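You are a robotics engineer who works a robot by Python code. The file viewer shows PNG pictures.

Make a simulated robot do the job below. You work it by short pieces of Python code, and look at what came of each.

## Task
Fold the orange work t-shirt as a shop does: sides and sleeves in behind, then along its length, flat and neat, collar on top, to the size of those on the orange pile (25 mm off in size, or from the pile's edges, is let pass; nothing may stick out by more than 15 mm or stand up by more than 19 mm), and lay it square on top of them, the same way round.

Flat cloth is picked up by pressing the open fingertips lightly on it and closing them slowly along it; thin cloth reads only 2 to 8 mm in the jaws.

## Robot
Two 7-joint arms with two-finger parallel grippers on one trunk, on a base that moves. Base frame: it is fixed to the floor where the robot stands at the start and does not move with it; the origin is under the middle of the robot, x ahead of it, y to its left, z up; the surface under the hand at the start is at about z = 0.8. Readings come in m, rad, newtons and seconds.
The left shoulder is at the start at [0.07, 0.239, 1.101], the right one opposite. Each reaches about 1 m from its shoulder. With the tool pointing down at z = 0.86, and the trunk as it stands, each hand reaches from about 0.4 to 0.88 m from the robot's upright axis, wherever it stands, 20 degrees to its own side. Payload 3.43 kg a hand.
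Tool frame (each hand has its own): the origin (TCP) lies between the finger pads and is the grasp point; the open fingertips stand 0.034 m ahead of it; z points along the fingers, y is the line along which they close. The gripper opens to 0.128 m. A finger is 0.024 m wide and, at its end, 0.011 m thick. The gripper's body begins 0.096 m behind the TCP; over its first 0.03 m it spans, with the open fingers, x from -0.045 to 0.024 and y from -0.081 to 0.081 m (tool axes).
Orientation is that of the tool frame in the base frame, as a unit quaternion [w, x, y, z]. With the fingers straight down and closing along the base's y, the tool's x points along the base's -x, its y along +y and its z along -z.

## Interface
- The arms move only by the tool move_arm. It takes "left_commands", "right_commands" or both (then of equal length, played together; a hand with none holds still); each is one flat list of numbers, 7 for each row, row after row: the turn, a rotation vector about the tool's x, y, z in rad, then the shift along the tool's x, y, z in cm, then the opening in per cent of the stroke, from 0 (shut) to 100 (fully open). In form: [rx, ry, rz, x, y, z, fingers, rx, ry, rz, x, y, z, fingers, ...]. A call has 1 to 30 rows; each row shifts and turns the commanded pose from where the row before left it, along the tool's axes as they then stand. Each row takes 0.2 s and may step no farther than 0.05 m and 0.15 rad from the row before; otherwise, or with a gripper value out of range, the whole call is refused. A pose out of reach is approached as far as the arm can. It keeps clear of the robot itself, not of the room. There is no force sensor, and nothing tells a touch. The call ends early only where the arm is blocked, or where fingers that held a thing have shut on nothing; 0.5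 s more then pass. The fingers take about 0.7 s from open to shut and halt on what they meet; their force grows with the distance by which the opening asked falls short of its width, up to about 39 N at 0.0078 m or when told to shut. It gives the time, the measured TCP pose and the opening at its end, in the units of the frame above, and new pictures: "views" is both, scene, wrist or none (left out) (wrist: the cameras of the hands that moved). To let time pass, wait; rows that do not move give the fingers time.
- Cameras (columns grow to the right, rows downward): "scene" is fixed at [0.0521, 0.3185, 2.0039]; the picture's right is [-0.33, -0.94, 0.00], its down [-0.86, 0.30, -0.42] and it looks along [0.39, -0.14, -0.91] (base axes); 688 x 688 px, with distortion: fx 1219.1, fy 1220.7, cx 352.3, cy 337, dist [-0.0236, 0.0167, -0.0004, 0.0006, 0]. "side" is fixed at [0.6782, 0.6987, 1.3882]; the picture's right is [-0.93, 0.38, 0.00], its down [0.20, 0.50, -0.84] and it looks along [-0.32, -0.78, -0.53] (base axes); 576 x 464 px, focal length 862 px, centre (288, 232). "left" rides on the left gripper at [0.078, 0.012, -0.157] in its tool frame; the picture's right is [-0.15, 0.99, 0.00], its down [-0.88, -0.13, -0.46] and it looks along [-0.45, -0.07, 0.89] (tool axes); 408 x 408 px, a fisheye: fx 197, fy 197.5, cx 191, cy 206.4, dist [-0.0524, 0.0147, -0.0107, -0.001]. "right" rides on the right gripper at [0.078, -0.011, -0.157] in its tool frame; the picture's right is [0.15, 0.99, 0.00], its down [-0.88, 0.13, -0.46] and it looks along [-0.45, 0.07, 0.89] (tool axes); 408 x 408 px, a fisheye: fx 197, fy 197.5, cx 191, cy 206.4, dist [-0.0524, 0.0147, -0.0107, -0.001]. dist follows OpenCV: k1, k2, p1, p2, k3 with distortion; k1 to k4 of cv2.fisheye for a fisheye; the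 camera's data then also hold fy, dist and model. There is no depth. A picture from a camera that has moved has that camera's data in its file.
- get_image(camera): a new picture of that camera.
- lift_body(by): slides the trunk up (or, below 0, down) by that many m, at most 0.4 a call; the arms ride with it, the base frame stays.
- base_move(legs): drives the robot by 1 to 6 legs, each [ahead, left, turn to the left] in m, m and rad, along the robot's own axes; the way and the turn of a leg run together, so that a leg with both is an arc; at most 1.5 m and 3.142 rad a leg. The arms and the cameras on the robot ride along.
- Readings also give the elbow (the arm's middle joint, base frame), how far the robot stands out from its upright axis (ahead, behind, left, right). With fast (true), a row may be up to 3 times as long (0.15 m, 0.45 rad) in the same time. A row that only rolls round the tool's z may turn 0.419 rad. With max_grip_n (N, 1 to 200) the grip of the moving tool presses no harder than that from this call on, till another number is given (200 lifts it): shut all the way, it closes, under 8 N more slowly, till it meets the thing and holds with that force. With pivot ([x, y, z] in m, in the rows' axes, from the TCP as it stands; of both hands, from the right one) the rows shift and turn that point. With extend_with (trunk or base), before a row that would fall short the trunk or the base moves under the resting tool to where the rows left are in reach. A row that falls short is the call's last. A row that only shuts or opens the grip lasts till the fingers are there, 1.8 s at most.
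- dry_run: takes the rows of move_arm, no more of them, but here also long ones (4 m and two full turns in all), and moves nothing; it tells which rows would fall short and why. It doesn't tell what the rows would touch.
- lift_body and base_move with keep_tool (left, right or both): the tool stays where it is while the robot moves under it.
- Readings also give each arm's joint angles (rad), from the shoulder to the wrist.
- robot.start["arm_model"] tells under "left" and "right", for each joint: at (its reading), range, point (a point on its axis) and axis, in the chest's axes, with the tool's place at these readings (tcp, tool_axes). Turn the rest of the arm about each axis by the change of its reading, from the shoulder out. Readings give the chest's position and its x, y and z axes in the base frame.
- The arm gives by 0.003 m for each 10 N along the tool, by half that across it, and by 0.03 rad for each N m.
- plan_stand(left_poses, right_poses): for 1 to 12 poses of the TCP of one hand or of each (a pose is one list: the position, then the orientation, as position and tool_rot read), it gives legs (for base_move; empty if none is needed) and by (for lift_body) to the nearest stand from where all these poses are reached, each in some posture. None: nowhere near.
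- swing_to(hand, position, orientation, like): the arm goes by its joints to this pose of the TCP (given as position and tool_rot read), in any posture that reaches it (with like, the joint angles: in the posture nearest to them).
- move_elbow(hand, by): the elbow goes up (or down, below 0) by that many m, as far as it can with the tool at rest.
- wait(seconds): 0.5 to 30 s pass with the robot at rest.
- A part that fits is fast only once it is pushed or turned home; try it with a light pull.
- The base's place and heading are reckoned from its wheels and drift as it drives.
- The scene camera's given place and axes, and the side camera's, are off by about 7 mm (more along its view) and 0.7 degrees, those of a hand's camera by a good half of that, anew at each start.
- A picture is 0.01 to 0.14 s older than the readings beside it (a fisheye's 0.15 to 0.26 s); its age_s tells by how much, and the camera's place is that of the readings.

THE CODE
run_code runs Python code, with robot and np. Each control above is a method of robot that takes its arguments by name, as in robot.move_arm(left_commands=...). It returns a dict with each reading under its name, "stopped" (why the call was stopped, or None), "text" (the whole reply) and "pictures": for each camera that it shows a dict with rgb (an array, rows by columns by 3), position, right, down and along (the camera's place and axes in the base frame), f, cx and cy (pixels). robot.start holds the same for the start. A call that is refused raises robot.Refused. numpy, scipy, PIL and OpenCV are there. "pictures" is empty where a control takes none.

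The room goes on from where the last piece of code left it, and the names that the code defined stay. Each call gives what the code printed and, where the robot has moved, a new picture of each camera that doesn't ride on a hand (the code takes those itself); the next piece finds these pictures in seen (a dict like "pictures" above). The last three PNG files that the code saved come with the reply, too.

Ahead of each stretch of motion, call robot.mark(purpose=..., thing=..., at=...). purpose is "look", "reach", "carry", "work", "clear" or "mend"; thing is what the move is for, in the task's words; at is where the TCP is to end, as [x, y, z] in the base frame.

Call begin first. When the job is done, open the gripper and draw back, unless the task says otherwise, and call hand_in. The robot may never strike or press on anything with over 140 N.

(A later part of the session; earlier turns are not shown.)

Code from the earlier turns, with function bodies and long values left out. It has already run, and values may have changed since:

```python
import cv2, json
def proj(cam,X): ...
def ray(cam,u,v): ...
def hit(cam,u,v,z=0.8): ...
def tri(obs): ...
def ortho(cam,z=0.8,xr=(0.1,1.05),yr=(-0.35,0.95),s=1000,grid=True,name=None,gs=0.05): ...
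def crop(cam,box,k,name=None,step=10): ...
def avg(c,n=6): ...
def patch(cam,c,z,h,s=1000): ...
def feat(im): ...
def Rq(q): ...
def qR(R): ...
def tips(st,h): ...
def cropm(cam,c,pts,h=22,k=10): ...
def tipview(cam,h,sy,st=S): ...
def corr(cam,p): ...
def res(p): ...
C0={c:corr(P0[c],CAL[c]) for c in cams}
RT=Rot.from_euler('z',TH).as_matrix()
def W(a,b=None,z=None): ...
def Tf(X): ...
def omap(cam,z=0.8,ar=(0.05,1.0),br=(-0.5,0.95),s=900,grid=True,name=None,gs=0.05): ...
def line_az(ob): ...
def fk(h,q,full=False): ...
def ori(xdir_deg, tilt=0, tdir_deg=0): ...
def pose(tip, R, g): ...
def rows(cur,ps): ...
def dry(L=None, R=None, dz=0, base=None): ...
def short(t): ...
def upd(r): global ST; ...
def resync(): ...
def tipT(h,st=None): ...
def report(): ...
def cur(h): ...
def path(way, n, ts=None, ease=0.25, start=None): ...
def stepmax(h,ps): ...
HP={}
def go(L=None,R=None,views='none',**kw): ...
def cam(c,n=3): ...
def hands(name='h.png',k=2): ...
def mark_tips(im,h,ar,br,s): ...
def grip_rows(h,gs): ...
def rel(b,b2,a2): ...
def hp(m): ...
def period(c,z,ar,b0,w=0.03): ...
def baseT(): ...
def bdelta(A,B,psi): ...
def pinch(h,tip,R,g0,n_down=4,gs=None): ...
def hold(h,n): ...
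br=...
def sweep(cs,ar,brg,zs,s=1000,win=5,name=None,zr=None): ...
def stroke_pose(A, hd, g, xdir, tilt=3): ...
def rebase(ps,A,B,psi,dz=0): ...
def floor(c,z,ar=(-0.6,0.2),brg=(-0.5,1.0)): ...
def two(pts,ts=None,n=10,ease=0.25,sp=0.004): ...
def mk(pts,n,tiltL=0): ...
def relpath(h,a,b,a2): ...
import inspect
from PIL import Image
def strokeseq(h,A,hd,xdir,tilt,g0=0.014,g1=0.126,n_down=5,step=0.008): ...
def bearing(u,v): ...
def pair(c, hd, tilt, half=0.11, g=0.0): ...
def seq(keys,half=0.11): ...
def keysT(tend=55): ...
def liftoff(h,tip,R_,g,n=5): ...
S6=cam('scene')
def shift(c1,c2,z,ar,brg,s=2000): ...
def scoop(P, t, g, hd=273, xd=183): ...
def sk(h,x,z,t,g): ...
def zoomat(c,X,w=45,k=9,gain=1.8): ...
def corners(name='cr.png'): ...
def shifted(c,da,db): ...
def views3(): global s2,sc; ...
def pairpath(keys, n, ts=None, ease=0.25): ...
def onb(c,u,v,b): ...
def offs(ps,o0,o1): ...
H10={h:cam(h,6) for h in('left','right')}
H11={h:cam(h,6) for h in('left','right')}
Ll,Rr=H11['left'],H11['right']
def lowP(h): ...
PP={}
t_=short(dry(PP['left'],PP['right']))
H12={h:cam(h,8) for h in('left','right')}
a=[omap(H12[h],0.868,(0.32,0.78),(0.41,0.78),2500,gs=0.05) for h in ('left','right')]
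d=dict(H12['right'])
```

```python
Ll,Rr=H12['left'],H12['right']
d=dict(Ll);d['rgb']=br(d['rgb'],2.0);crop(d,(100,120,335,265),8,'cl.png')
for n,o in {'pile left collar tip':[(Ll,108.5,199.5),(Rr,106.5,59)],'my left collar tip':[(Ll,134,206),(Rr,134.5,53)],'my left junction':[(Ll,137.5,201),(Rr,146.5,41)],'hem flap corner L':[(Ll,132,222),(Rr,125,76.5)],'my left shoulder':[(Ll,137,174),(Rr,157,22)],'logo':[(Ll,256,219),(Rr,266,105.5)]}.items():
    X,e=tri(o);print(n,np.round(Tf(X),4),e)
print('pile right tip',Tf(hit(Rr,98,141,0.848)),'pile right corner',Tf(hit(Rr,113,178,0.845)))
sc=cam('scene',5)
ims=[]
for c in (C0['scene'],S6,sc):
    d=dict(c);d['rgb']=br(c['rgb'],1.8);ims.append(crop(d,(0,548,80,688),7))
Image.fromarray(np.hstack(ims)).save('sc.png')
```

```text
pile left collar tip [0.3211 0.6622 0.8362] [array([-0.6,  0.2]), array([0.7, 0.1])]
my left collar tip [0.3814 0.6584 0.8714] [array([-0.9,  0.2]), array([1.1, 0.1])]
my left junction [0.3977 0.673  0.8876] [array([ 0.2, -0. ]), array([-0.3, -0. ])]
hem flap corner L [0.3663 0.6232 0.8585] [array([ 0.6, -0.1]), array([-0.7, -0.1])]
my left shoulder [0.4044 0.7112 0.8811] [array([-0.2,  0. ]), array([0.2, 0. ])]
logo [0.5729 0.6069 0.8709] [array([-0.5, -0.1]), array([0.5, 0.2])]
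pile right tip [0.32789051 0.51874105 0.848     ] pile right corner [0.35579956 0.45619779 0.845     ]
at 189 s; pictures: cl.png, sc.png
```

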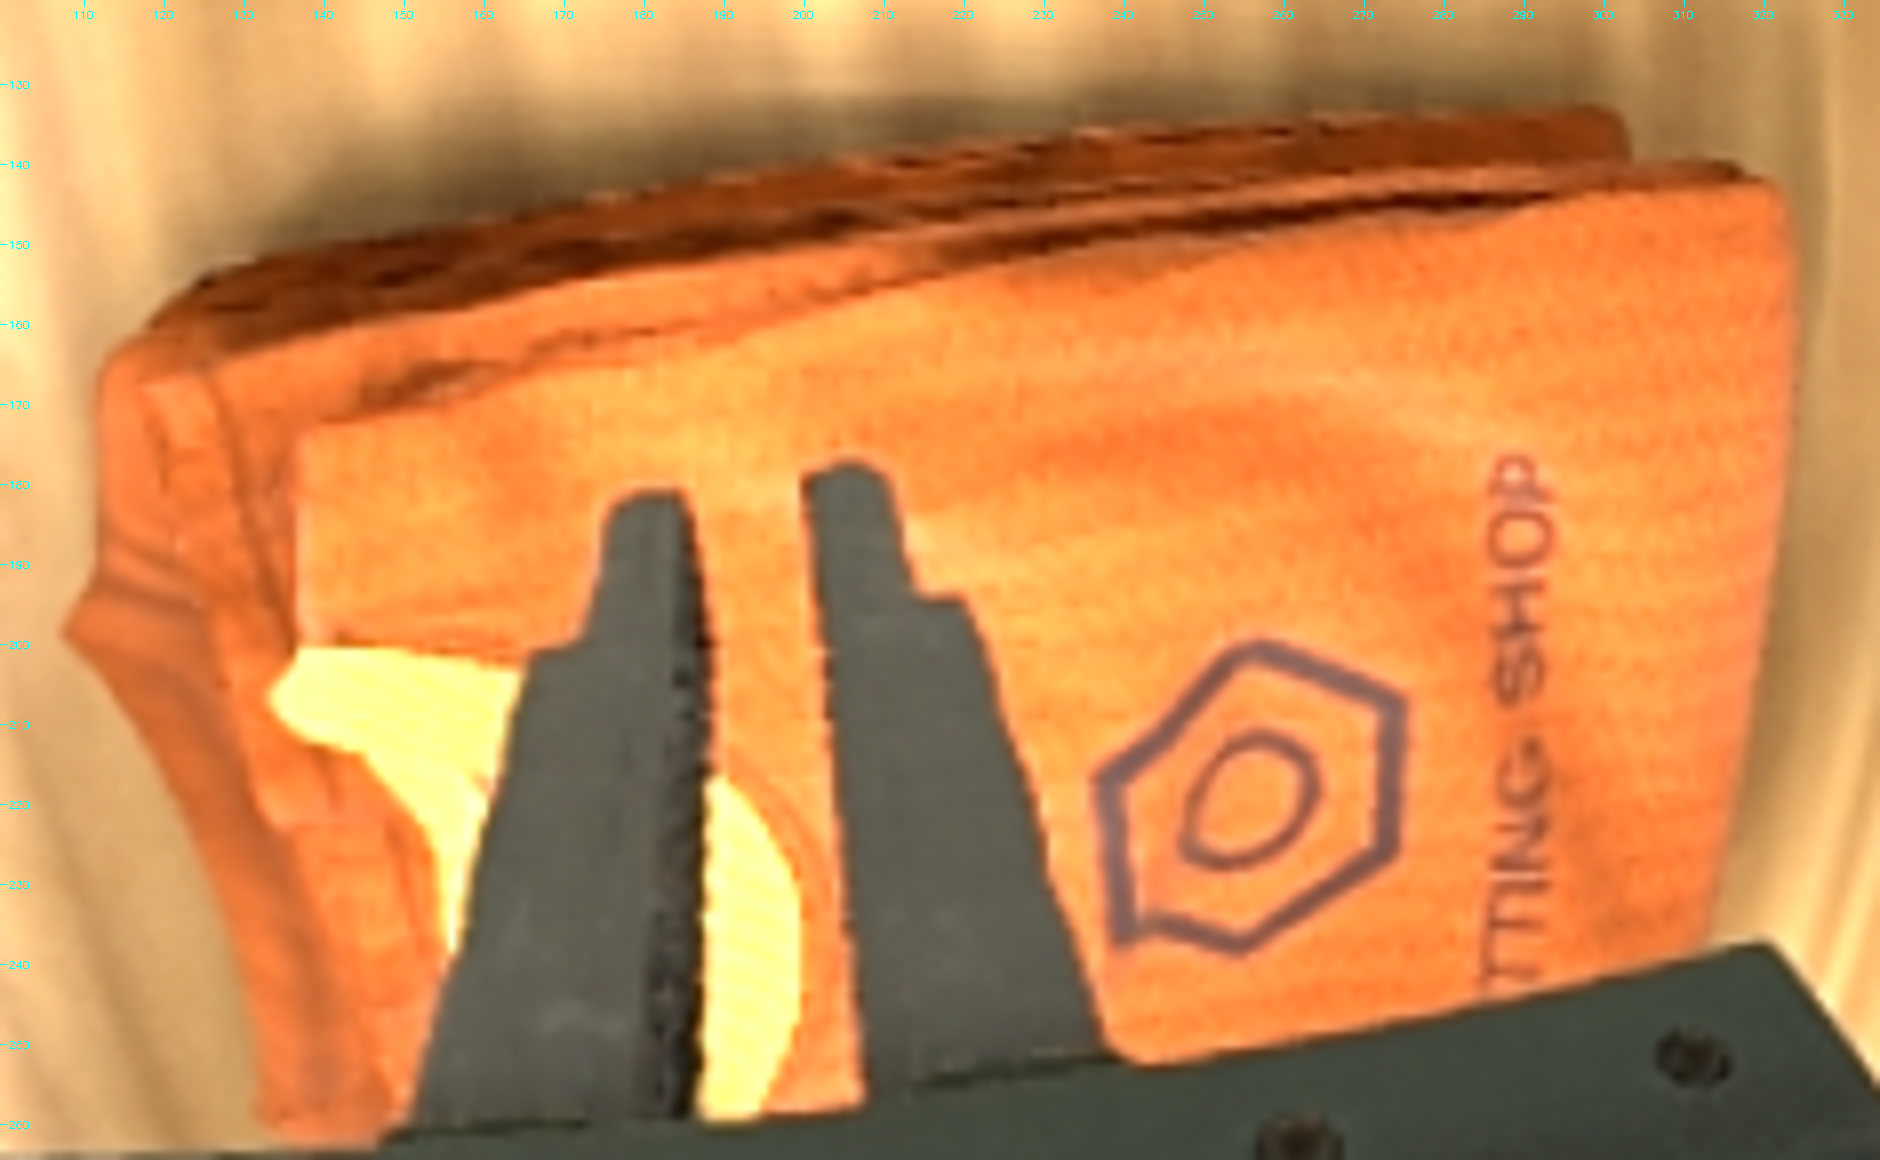

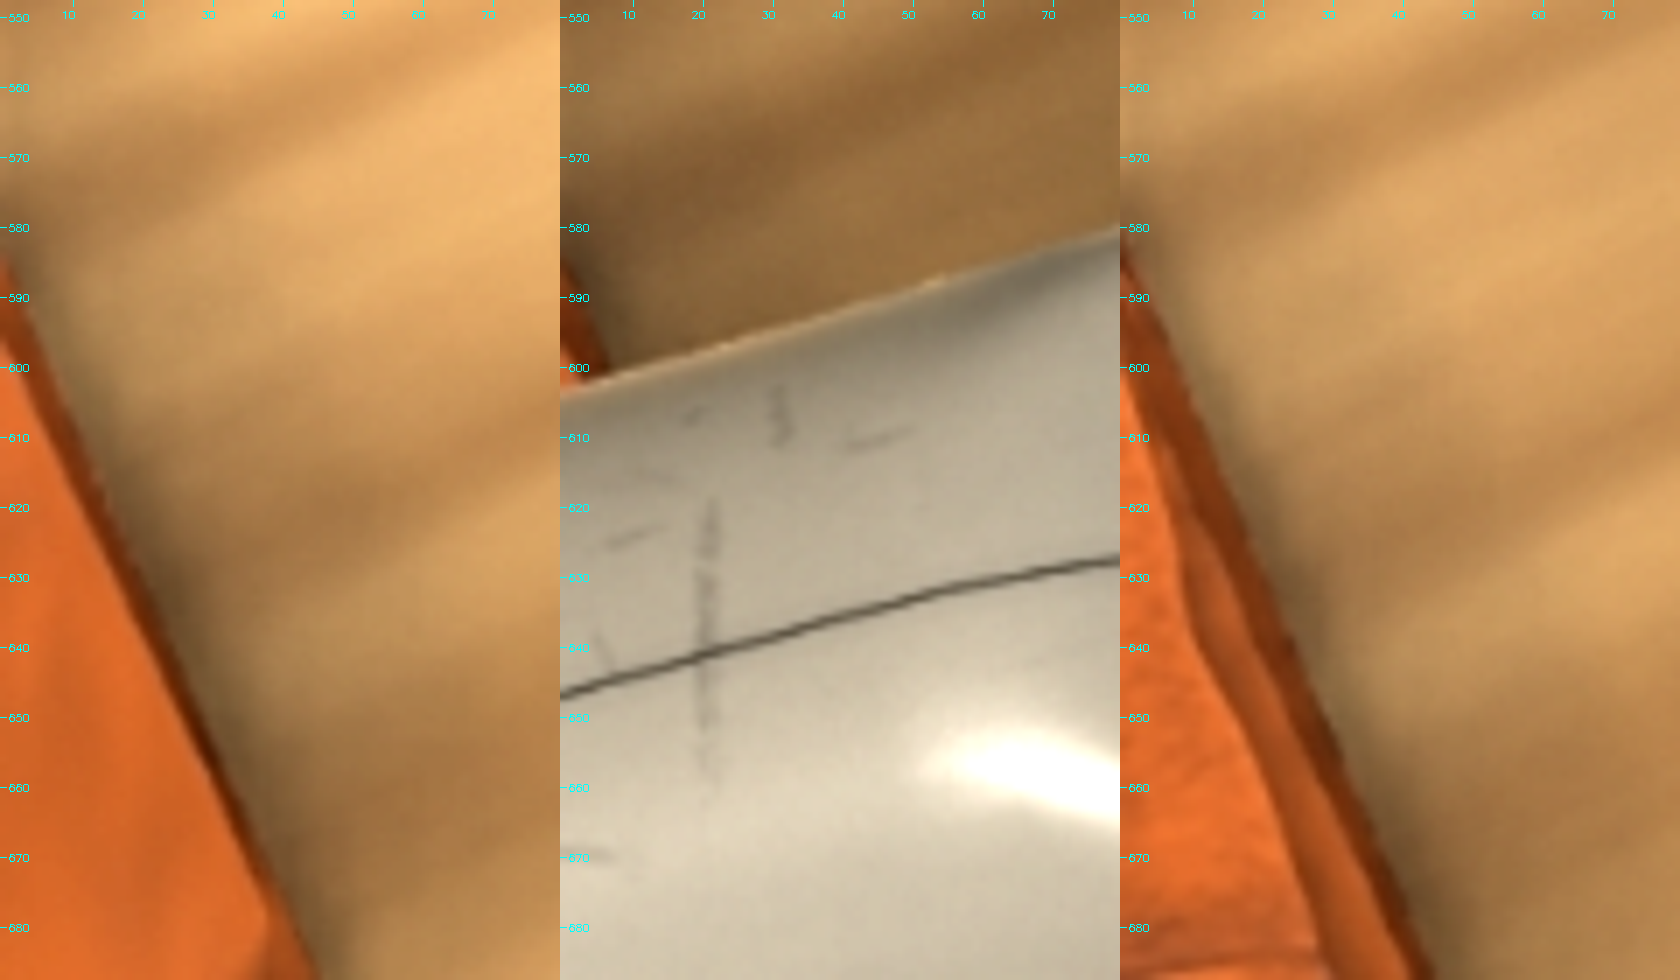

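```python
for n,c,pts in(('now',H12['left'],[(299,132.5),(303,139),(126,154),(114,164),(313,140),(321,143)]),('H11',H11['left'],[(236,128),(239,132),(120,177),(128,178),(142,183),(253,131)])):
    for u,v in pts: print(n,(u,v),[np.round(Tf(hit(c,u,v,z)),3).tolist() for z in(0.805,0.825,0.845)])
def sidemap(c,b,ar=(0.28,0.76),zr=(0.78,0.93),s=3500):
    A,Zz=np.meshgrid(np.arange(ar[0],ar[1],1/s),np.arange(zr[1],zr[0],-1/s))
    X=np.stack([A,np.full_like(A,b),Zz],-1).reshape(-1,3)@RT.T
    uv=np.array(proj(c,X)).reshape(*A.shape,2).astype(np.float32)
    im=cv2.remap(br(c['rgb'],2.0),uv[...,0],uv[...,1],cv2.INTER_CUBIC)
    for x in np.arange(np.ceil(ar[0]/.05)*.05,ar[1],.05):
        cc=int((x-ar[0])*s);cv2.line(im,(cc,0),(cc,im.shape[0]),(255,255,255),1);cv2.putText(im,'%.2f'%x,(cc+2,12),0,0.45,(0,255,255),1)
    for z in np.arange(0.8,zr[1],.02):
        cc=int((zr[1]-z)*s);cv2.line(im,(0,cc),(im.shape[1],cc),(255,255,255),1);cv2.putText(im,'%.2f'%z,(2,cc-2),0,0.45,(0,255,255),1)
    return im
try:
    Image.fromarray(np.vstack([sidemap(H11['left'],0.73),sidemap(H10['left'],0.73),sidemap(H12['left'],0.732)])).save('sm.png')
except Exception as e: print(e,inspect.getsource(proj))
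```

```text
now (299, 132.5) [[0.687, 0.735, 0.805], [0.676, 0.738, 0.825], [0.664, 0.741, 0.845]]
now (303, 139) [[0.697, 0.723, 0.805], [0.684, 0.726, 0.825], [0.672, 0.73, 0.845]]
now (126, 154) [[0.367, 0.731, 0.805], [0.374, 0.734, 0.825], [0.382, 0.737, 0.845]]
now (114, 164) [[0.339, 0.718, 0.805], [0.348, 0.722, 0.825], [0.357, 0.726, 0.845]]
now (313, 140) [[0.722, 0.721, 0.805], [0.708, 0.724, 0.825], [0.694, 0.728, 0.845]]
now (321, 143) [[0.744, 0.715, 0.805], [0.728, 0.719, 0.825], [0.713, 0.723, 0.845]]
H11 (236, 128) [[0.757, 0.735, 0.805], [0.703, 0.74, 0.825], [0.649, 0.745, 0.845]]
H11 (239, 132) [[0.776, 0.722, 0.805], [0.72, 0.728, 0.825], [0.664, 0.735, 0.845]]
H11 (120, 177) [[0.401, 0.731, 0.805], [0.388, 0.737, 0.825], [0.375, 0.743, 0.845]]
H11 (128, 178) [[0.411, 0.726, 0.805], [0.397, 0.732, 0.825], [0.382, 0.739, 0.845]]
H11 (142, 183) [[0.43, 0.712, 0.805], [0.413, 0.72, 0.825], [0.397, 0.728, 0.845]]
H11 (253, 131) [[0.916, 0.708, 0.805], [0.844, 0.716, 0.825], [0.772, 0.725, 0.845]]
at 189 s; pictures: sm.png
```

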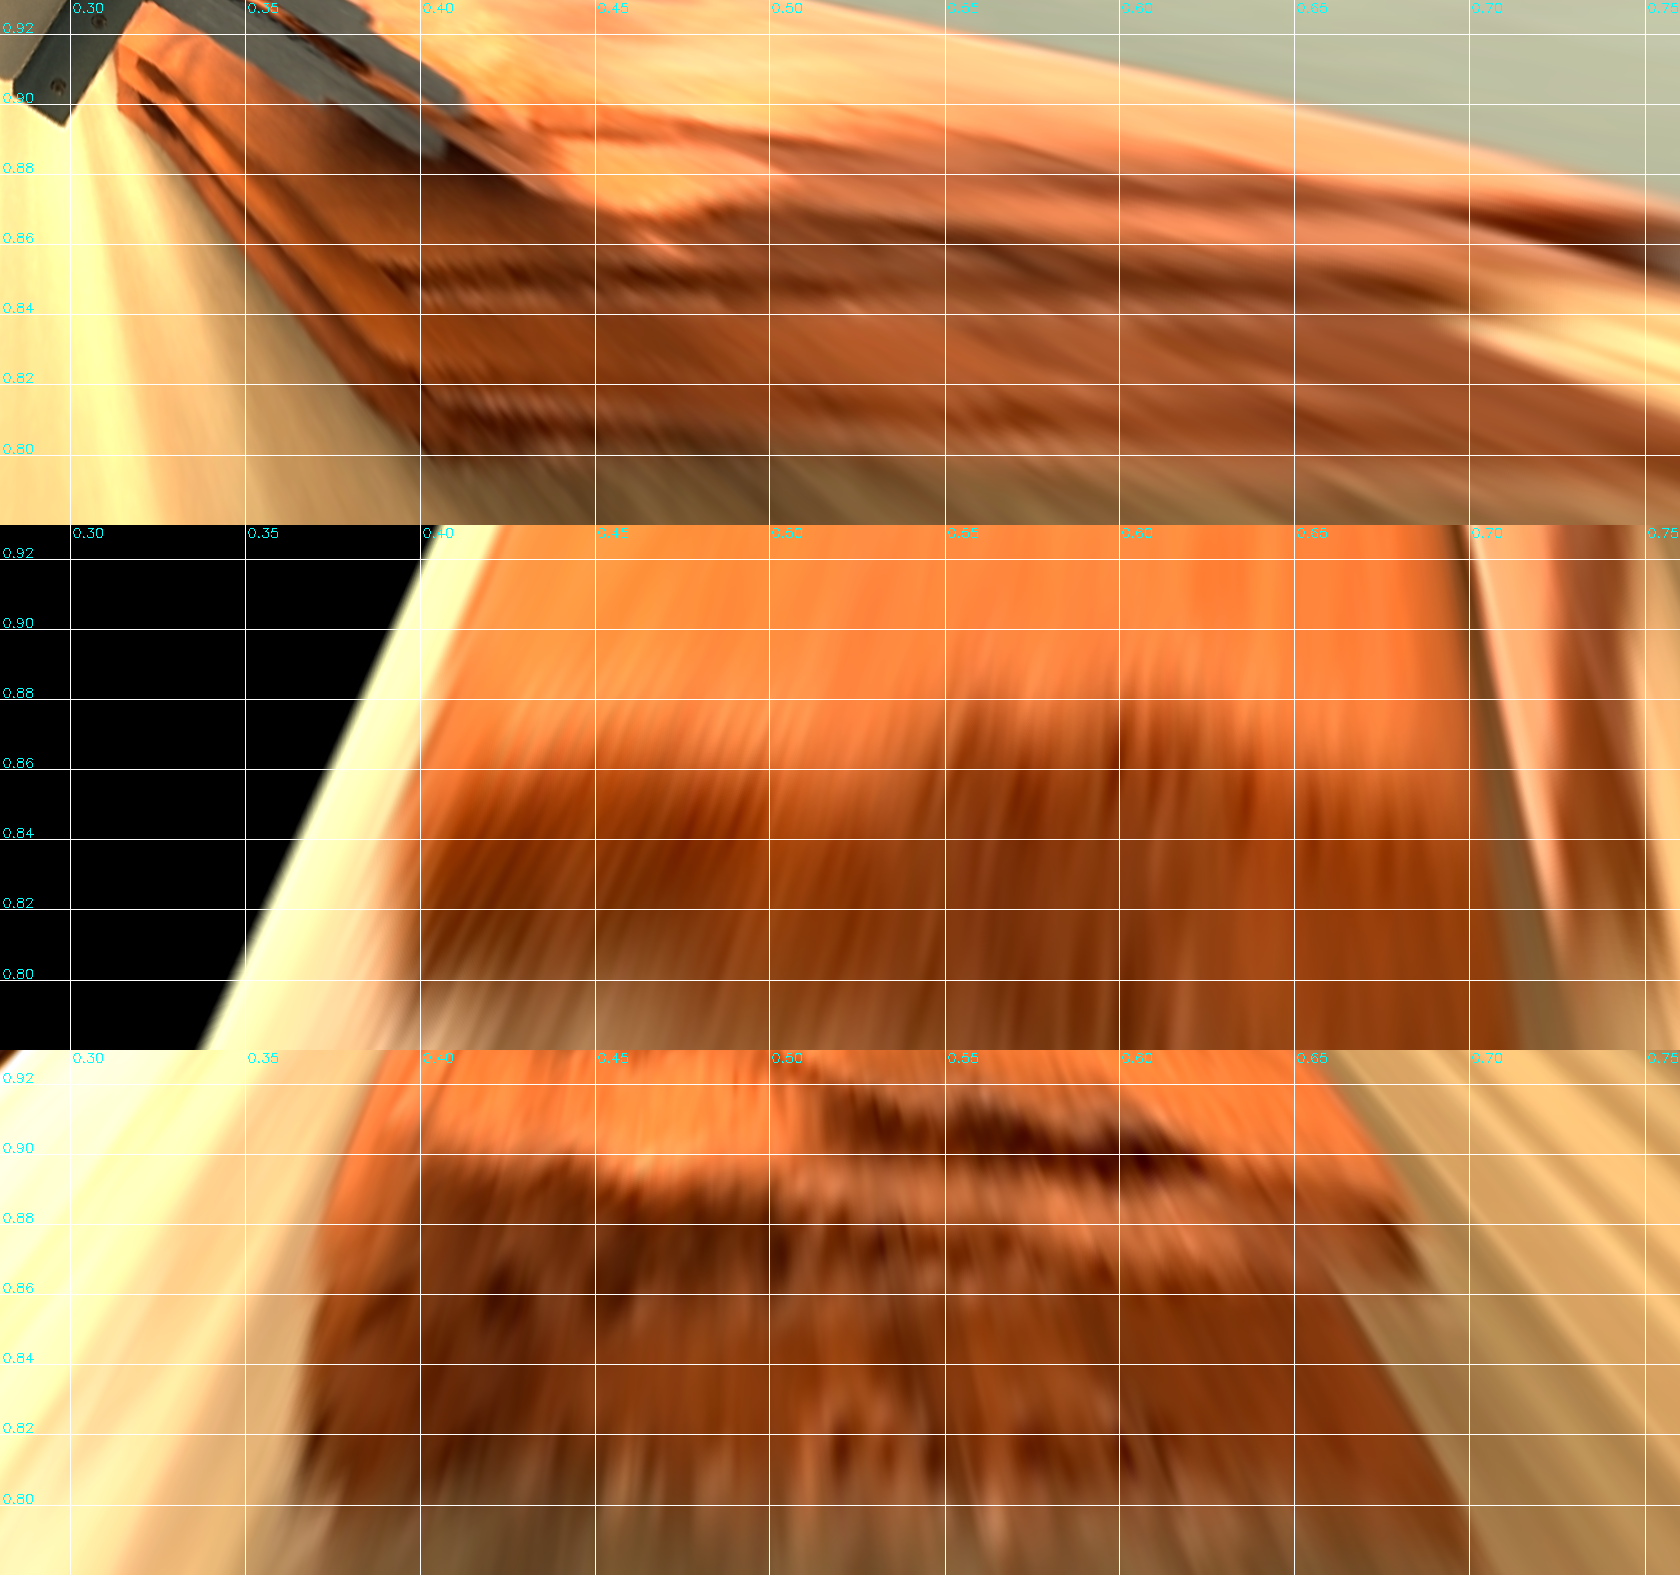

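```python
def sp(a,b,z,t,g): return scoop((a,b,z),t,g,0,90)
PP={'left':path([cur('left'),sp(0.41,0.698,0.925,20,0.04),sp(0.383,0.697,0.888,35,0.05)],8,ease=0.4),
    'right':path([cur('right'),sp(0.42,0.491,0.93,14,0.045),sp(0.398,0.490,0.90,22,0.056)],8,ease=0.4)}
t_=short(dry(PP['left'],PP['right']));print(t_,stepmax('left',PP['left']),stepmax('right',PP['right']))
robot.mark(purpose='mend',thing='orange work t-shirt shoulders',at=[float(x) for x in PP['left'][-1][0]])
r=go(PP['left'],PP['right'])
def look2(k=7):
    for h in('left','right'): HP[h]=cam(h,6)
    Image.fromarray(br(np.hstack([cv2.resize(HP[h]['rgb'],None,fx=2.3,fy=2.3,interpolation=cv2.INTER_CUBIC) for h in('left','right')]),1.4)).save('h.png')
    d=dict(HP['left']);d['rgb']=br(d['rgb'],1.9);crop(d,(120,130,270,260),k,'cl.png')
    d=dict(HP['right']);d['rgb']=br(d['rgb'],1.9);crop(d,(120,0,290,230),6,'cr.png')
look2();H13=dict(HP)
```

```text
every row is in reach (np.float64(0.113), np.float64(2.05)) (np.float64(0.076), np.float64(1.53))
t 191.1 stopped None base [0.0126, 0.166, 0.931] chest [0.014, 0.1733, 1.2964]
left tip [0.402  0.6995 0.902 ] err mm [-1.5  2.6 -0.4] rot [-0.001 -0.    -0.003] w 0.0488 q [ 1.14  0.83 -1.49  1.99  0.93 -0.92 -1.07] elb [-0.07  0.8   1.17]
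right tip [0.4216 0.4914 0.9099] err mm [-2.4  1.4 -0.6] rot [-0.001 -0.002  0.003] w 0.0559 q [ 1.58  0.13 -1.98  2.01 -1.91  1.55  1.14] elb [0.58 0.32 1.29]
at 191 s; pictures: scene, side, h.png, cl.png, cr.png
```

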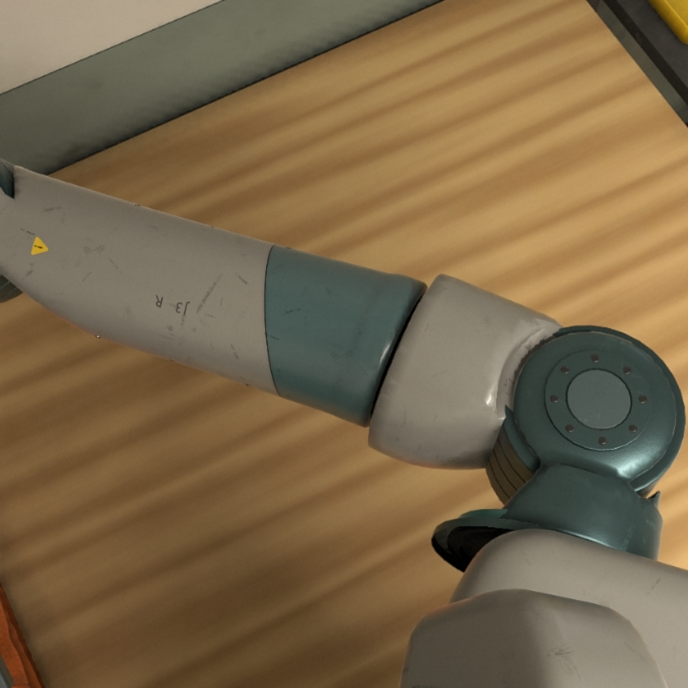

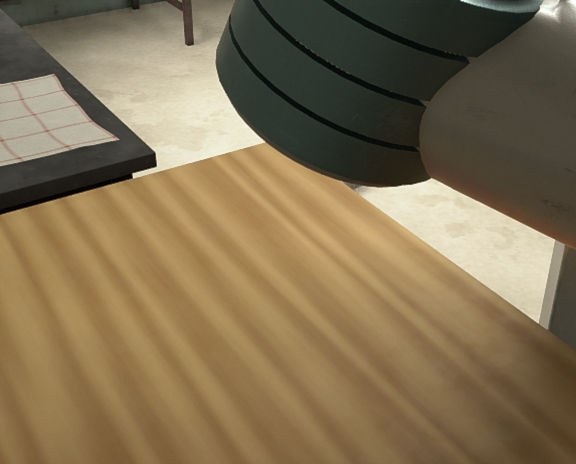

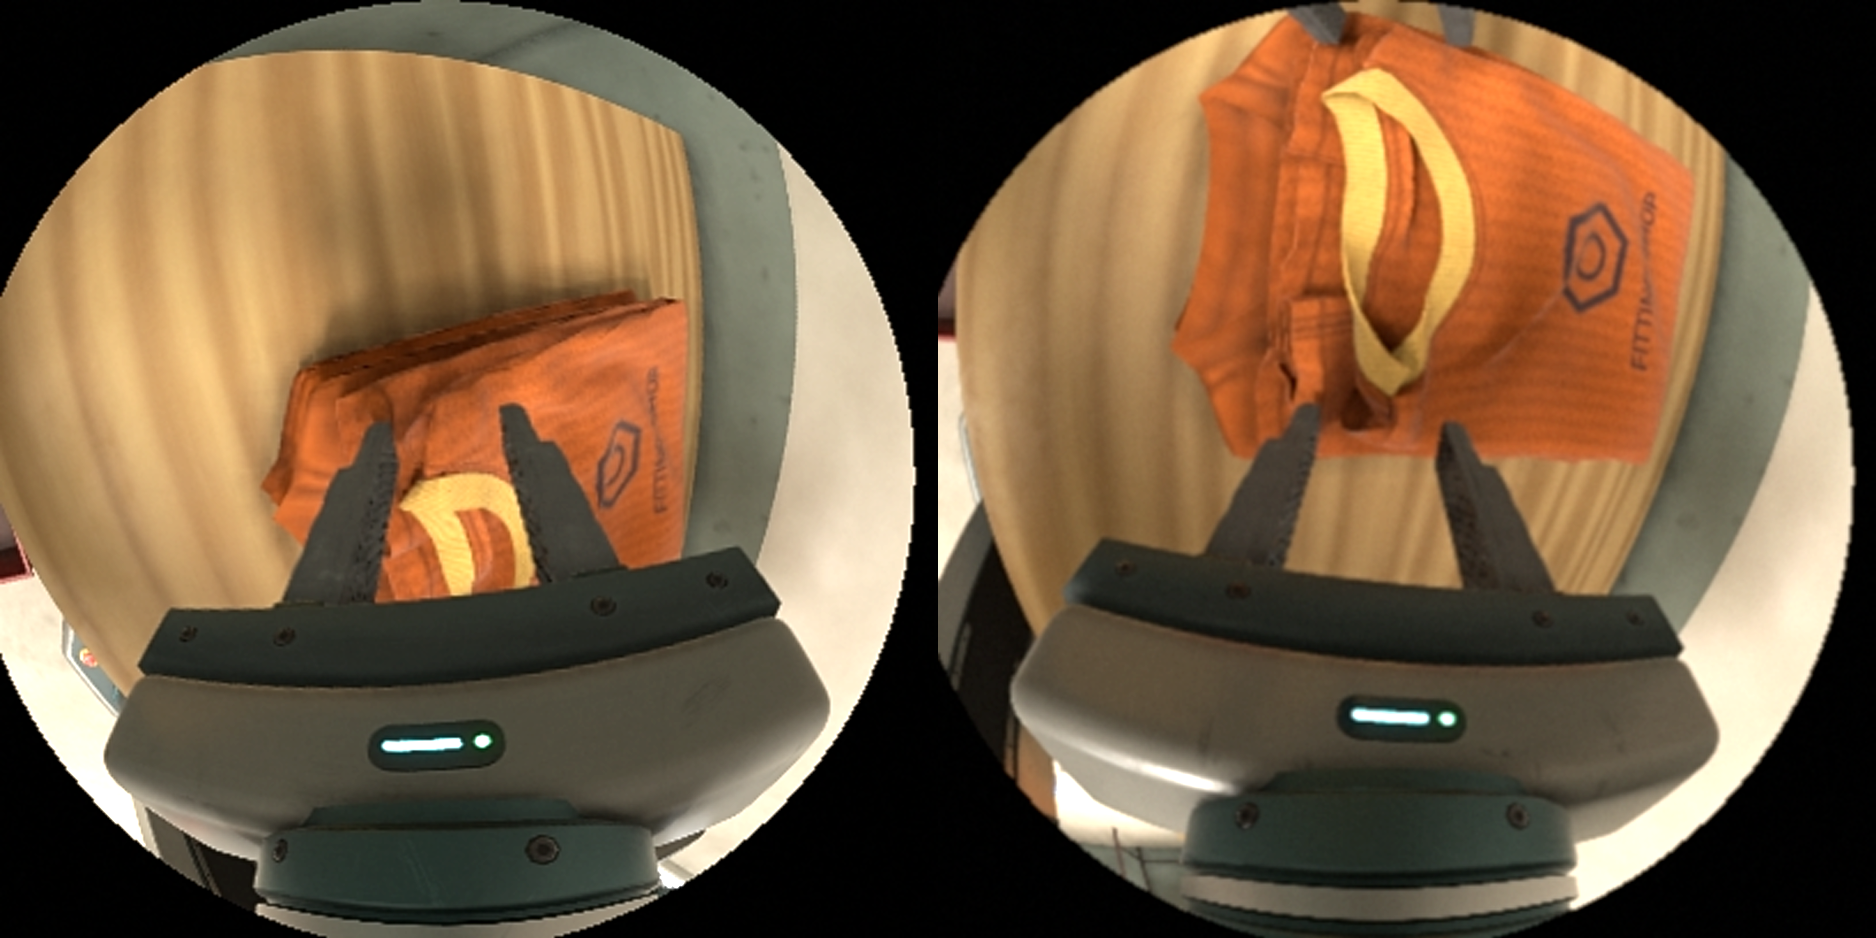

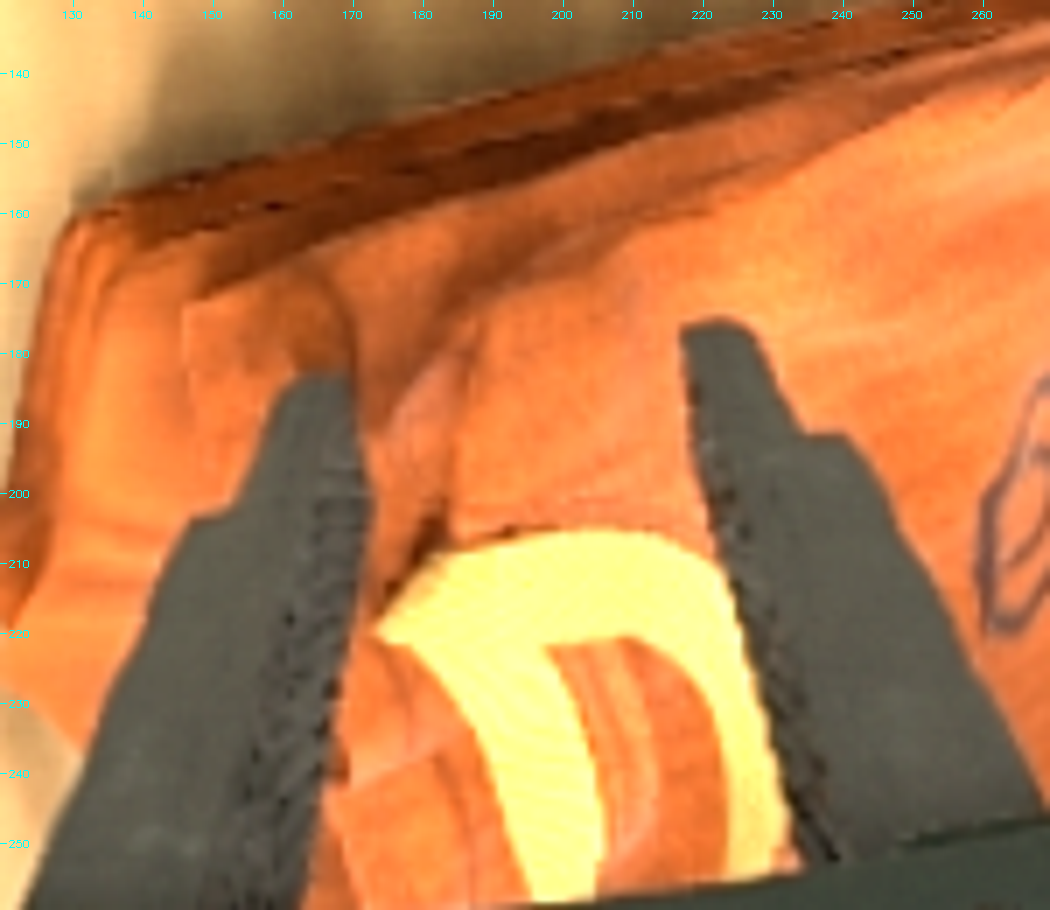

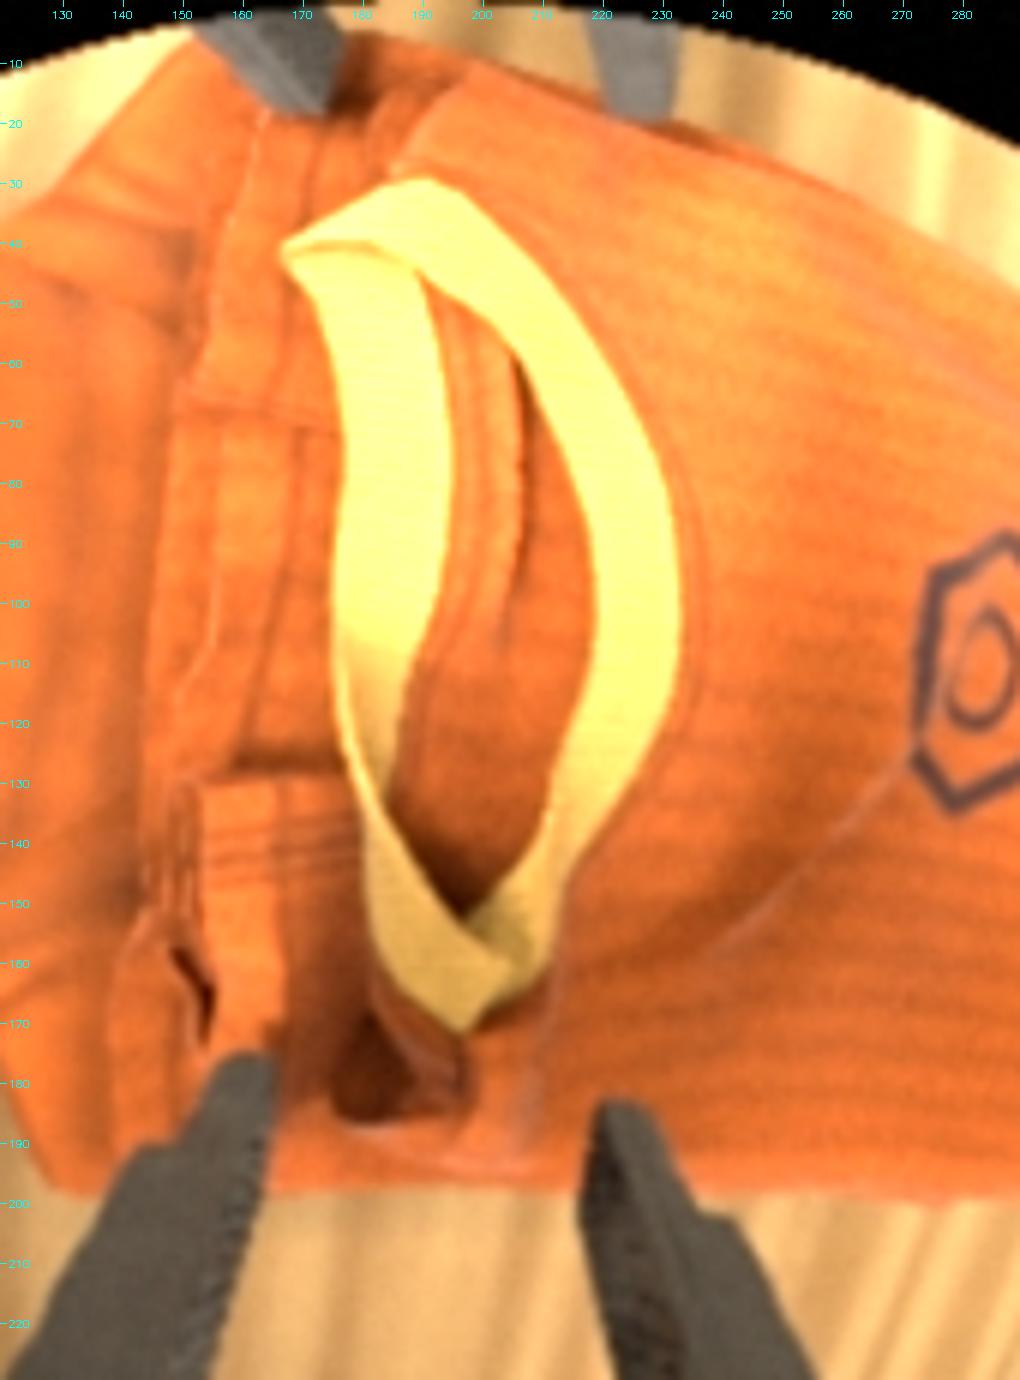

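```python
R1,R2,L1,L2=H12['right'],H13['right'],H12['left'],H13['left']
for n,o in {'R junction':[(R1,152,161),(R2,197,172)],'R corner':[(R1,144,175),(R2,177,187)],'R seam kink':[(R1,156,170),(R2,199,180)],'R flap corner':[(R1,120.5,126),(R2,153,130)],'R curl':[(R1,126,153),(R2,156,165)],'R collar tip':[(R1,157,146),(R2,204,160)],
 'L shoulder':[(L1,137,174),(L2,187,175),(R1,157,22),(R2,197,13)],'L junction':[(L1,137.5,201),(L2,184,207),(R2,185,30)],'L tip':[(L1,134,206),(L2,173.5,220),(R2,166,41.5)],'L hem corner':[(L1,117,167.5),(L2,146,173)],'L flap corner':[(L1,132,222),(L2,166,243),(R2,151,66)],
 'pile L tip':[(L1,107.5,199),(R1,106.5,59),(R2,114.5,42.5)],'pile R tip':[(R1,98,141),(R2,103,152)]}.items():
    X,e=tri(o);print(n,np.round(Tf(X),4),e)
```

```text
R junction [0.4302 0.5064 0.8972] [array([ 0.1, -0.4]), array([-0.1,  0.4])]
R corner [0.4167 0.4792 0.8763] [array([ 0.1, -0.6]), array([-0.1,  0.7])]
R seam kink [0.4361 0.4947 0.8938] [array([ 0.2, -0.9]), array([-0.1,  1.1])]
R flap corner [0.3789 0.5482 0.8831] [array([ 0.1, -0.5]), array([-0.1,  0.6])]
R curl [0.3877 0.5083 0.8767] [array([-0. ,  0.1]), array([ 0. , -0.1])]
R collar tip [0.4348 0.5245 0.9   ] [array([-0.4,  1.8]), array([ 0.4, -2.1])]
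L shoulder [0.4057 0.7098 0.8815] [array([0.8, 0.9]), array([-1.6,  0.5]), array([0.9, 0.6]), array([ 0.5, -1.9])]
L junction [0.3959 0.6727 0.8831] [array([-0.1, -1. ]), array([0.2, 1.1]), array([0.2, 0.1])]
L tip [0.3824 0.6573 0.8707] [array([-0. ,  0.5]), array([-1.7,  0.1]), array([ 1.9, -0.2])]
L hem corner [0.368  0.7217 0.8609] [array([0. , 0.2]), array([-0.1, -0.3])]
L flap corner [0.3691 0.6248 0.864 ] [array([1. , 0.6]), array([-0.3,  0. ]), array([-0.8, -1.1])]
pile L tip [0.3209 0.6628 0.8362] [array([0.2, 0.4]), array([ 0.6, -0.2]), array([-0.9, -0.2])]
pile R tip [0.3257 0.5173 0.8438] [array([-0.1,  0.4]), array([ 0.1, -0.6])]
at 191 s; pictures: none, as the robot has not moved
```

```python
KL=[(0.386,0.693,0.879,35,0.05),(0.392,0.692,0.8738,35,0.05),(0.402,0.692,0.8732,35,0.05),(0.411,0.692,0.8732,34,0.05),(0.417,0.692,0.873,31,0.046),(0.420,0.692,0.8725,28,0.038),(0.421,0.692,0.8722,26,0.029),(0.421,0.692,0.8722,26,0.02),(0.421,0.692,0.8725,26,0.011),(0.421,0.692,0.873,26,0.005)]
KR=[(0.405,0.492,0.890,20,0.056),(0.410,0.493,0.879,18,0.056),(0.413,0.493,0.872,16,0.055),(0.417,0.493,0.8705,15,0.052),(0.422,0.493,0.8705,15,0.044),(0.426,0.493,0.8705,15,0.036),(0.430,0.493,0.8705,15,0.028),(0.433,0.493,0.8707,15,0.02),(0.435,0.493,0.871,15,0.011),(0.436,0.493,0.8715,15,0.005)]
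PP={'left':[pose(*sp(*k)) for k in KL],'right':[pose(*sp(*k)) for k in KR]}
for h in PP: p_,R_,g=PP[h][-1];PP[h].append((p_,R_,0.0))
t_=short(dry(PP['left'],PP['right']));print(t_,stepmax('left',PP['left']),stepmax('right',PP['right']))
robot.mark(purpose='mend',thing='orange work t-shirt shoulders',at=[float(x) for x in PP['left'][-1][0]])
r=go(PP['left'],PP['right'])
look2();H14=dict(HP)
```

```text
every row is in reach (np.float64(0.052), np.float64(1.03)) (np.float64(0.035), np.float64(1.36))
t 194.1 stopped None base [0.0127, 0.166, 0.931] chest [0.0148, 0.1727, 1.2965]
left tip [0.4229 0.6938 0.8753] err mm [-0.6  1.9  1. ] rot [-0.003 -0.01  -0.005] w 0.0033 q [ 1.19  0.71 -1.53  1.86  1.03 -1.03 -1.12] elb [-0.02  0.79  1.17]
right tip [0.438  0.4942 0.8732] err mm [-0.8  1.2  0.9] rot [-0.    -0.012  0.003] w 0.0048 q [ 1.52  0.21 -1.98  1.95 -1.94  1.44  1.02] elb [0.6  0.29 1.26]
at 195 s; pictures: scene, side, h.png, cl.png, cr.png
```

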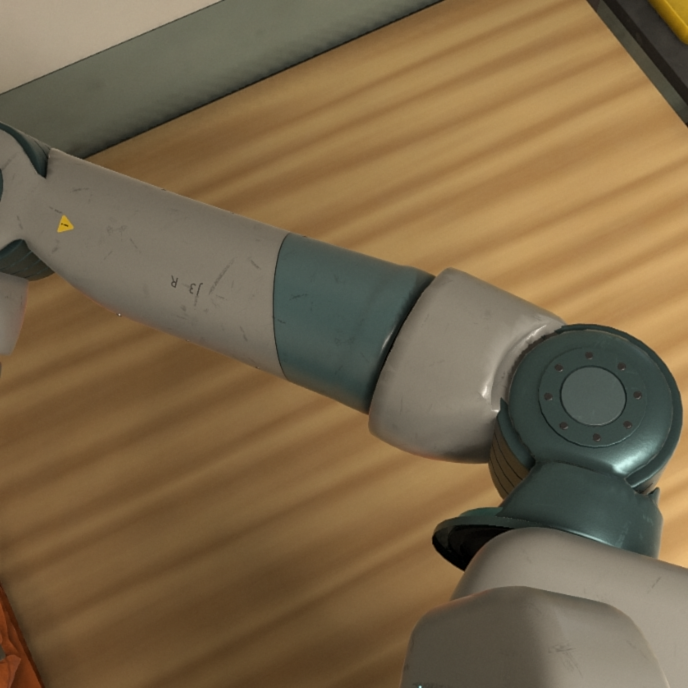

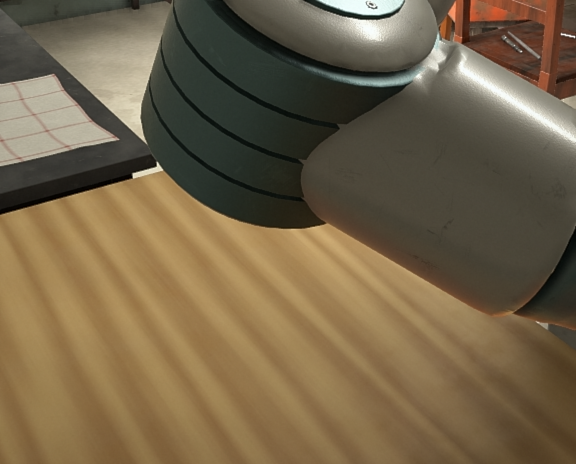

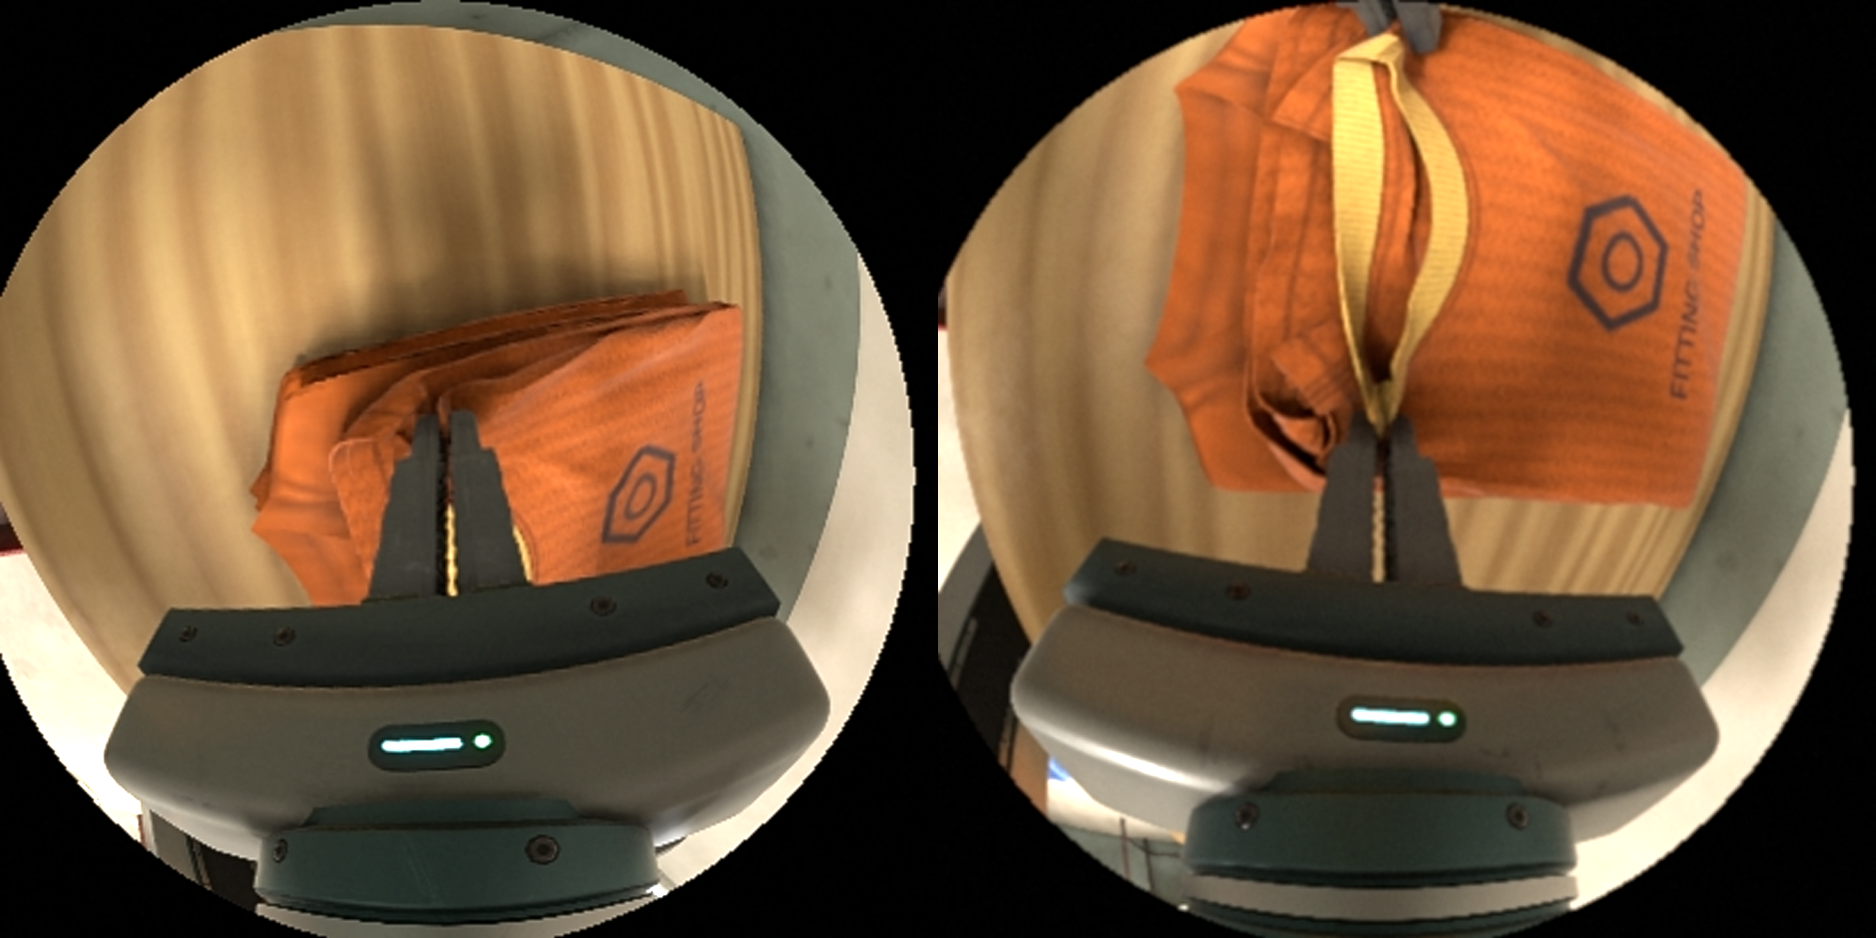

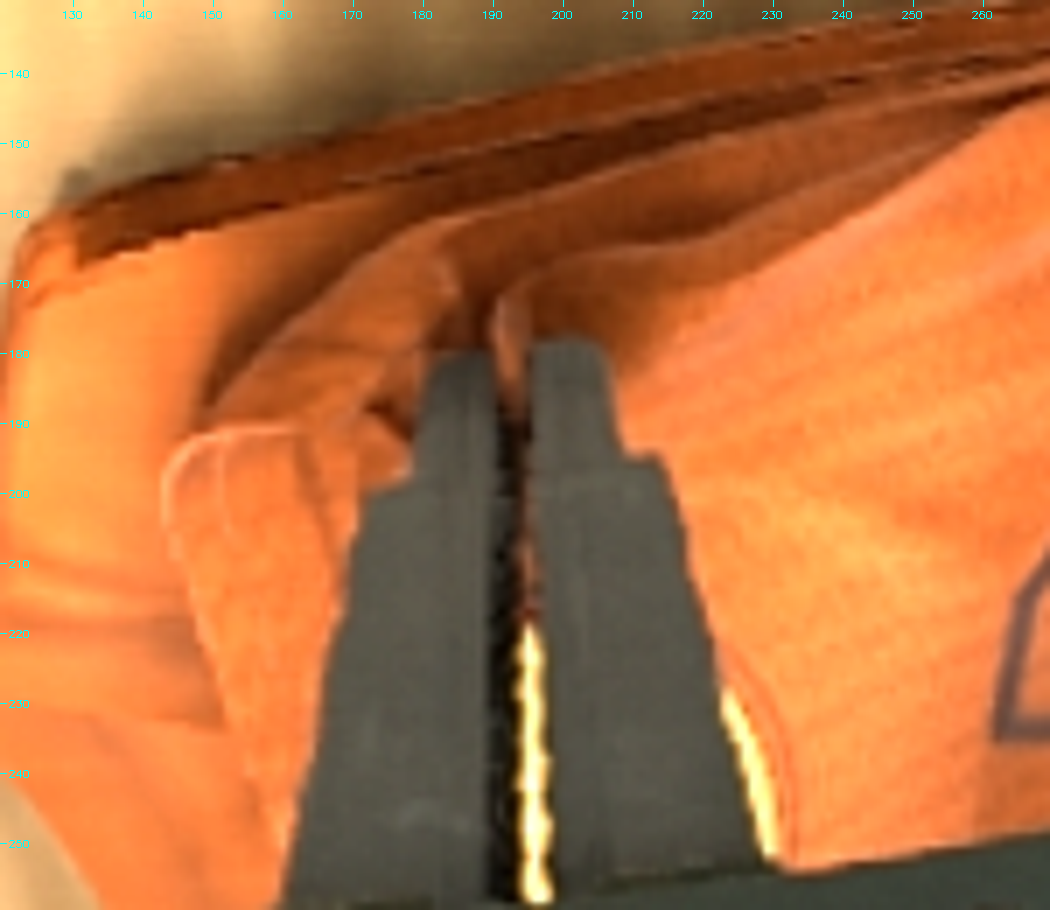

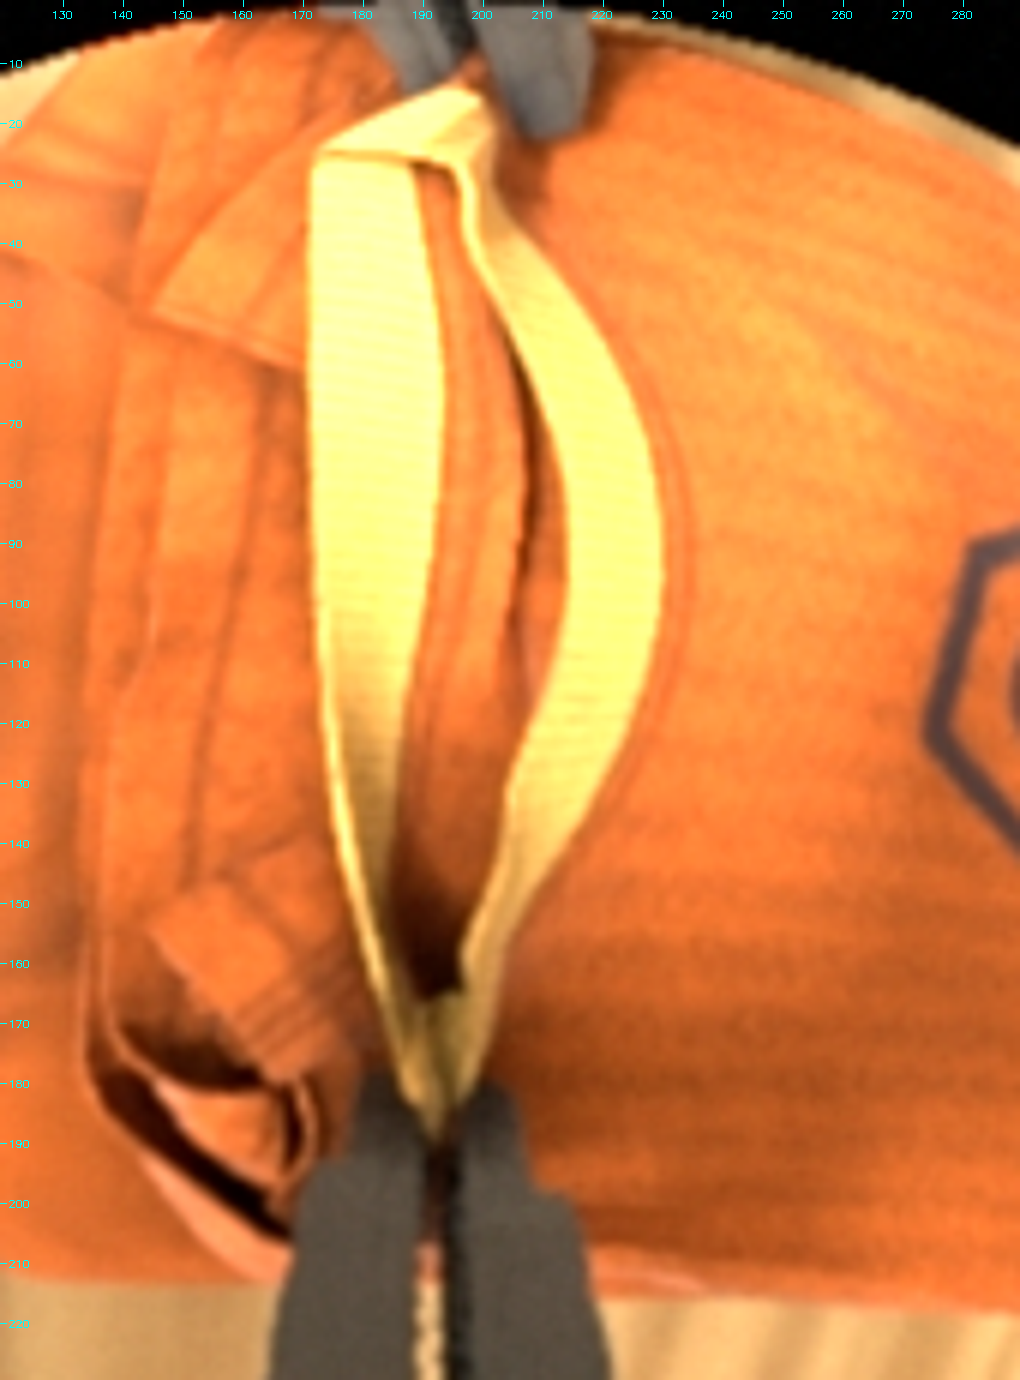

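```python
def feats(H,name='cr.png'):
    d=dict(H['right']);d['rgb']=br(d['rgb'],1.6);a=crop(d,(255,55,365,230),5)
    d=dict(H['left']);d['rgb']=br(d['rgb'],1.6);b=crop(d,(240,105,350,280),5)
    Image.fromarray(np.hstack([b,a])).save(name)
feats(H14)
a=[omap(H14[h],0.875,(0.30,0.76),(0.41,0.78),2500,gs=0.05) for h in ('left','right')]
Image.fromarray(br(np.hstack(a),1.4)).save('pl.png')
print('pile tips',Tf(hit(H14['right'],103.5,39,0.8362)),Tf(hit(H14['right'],90,157,0.8438)))
```

```text
pile tips [0.32117611 0.66206334 0.8362    ] [0.32416555 0.5198098  0.8438    ]
at 195 s; pictures: cr.png, pl.png
```

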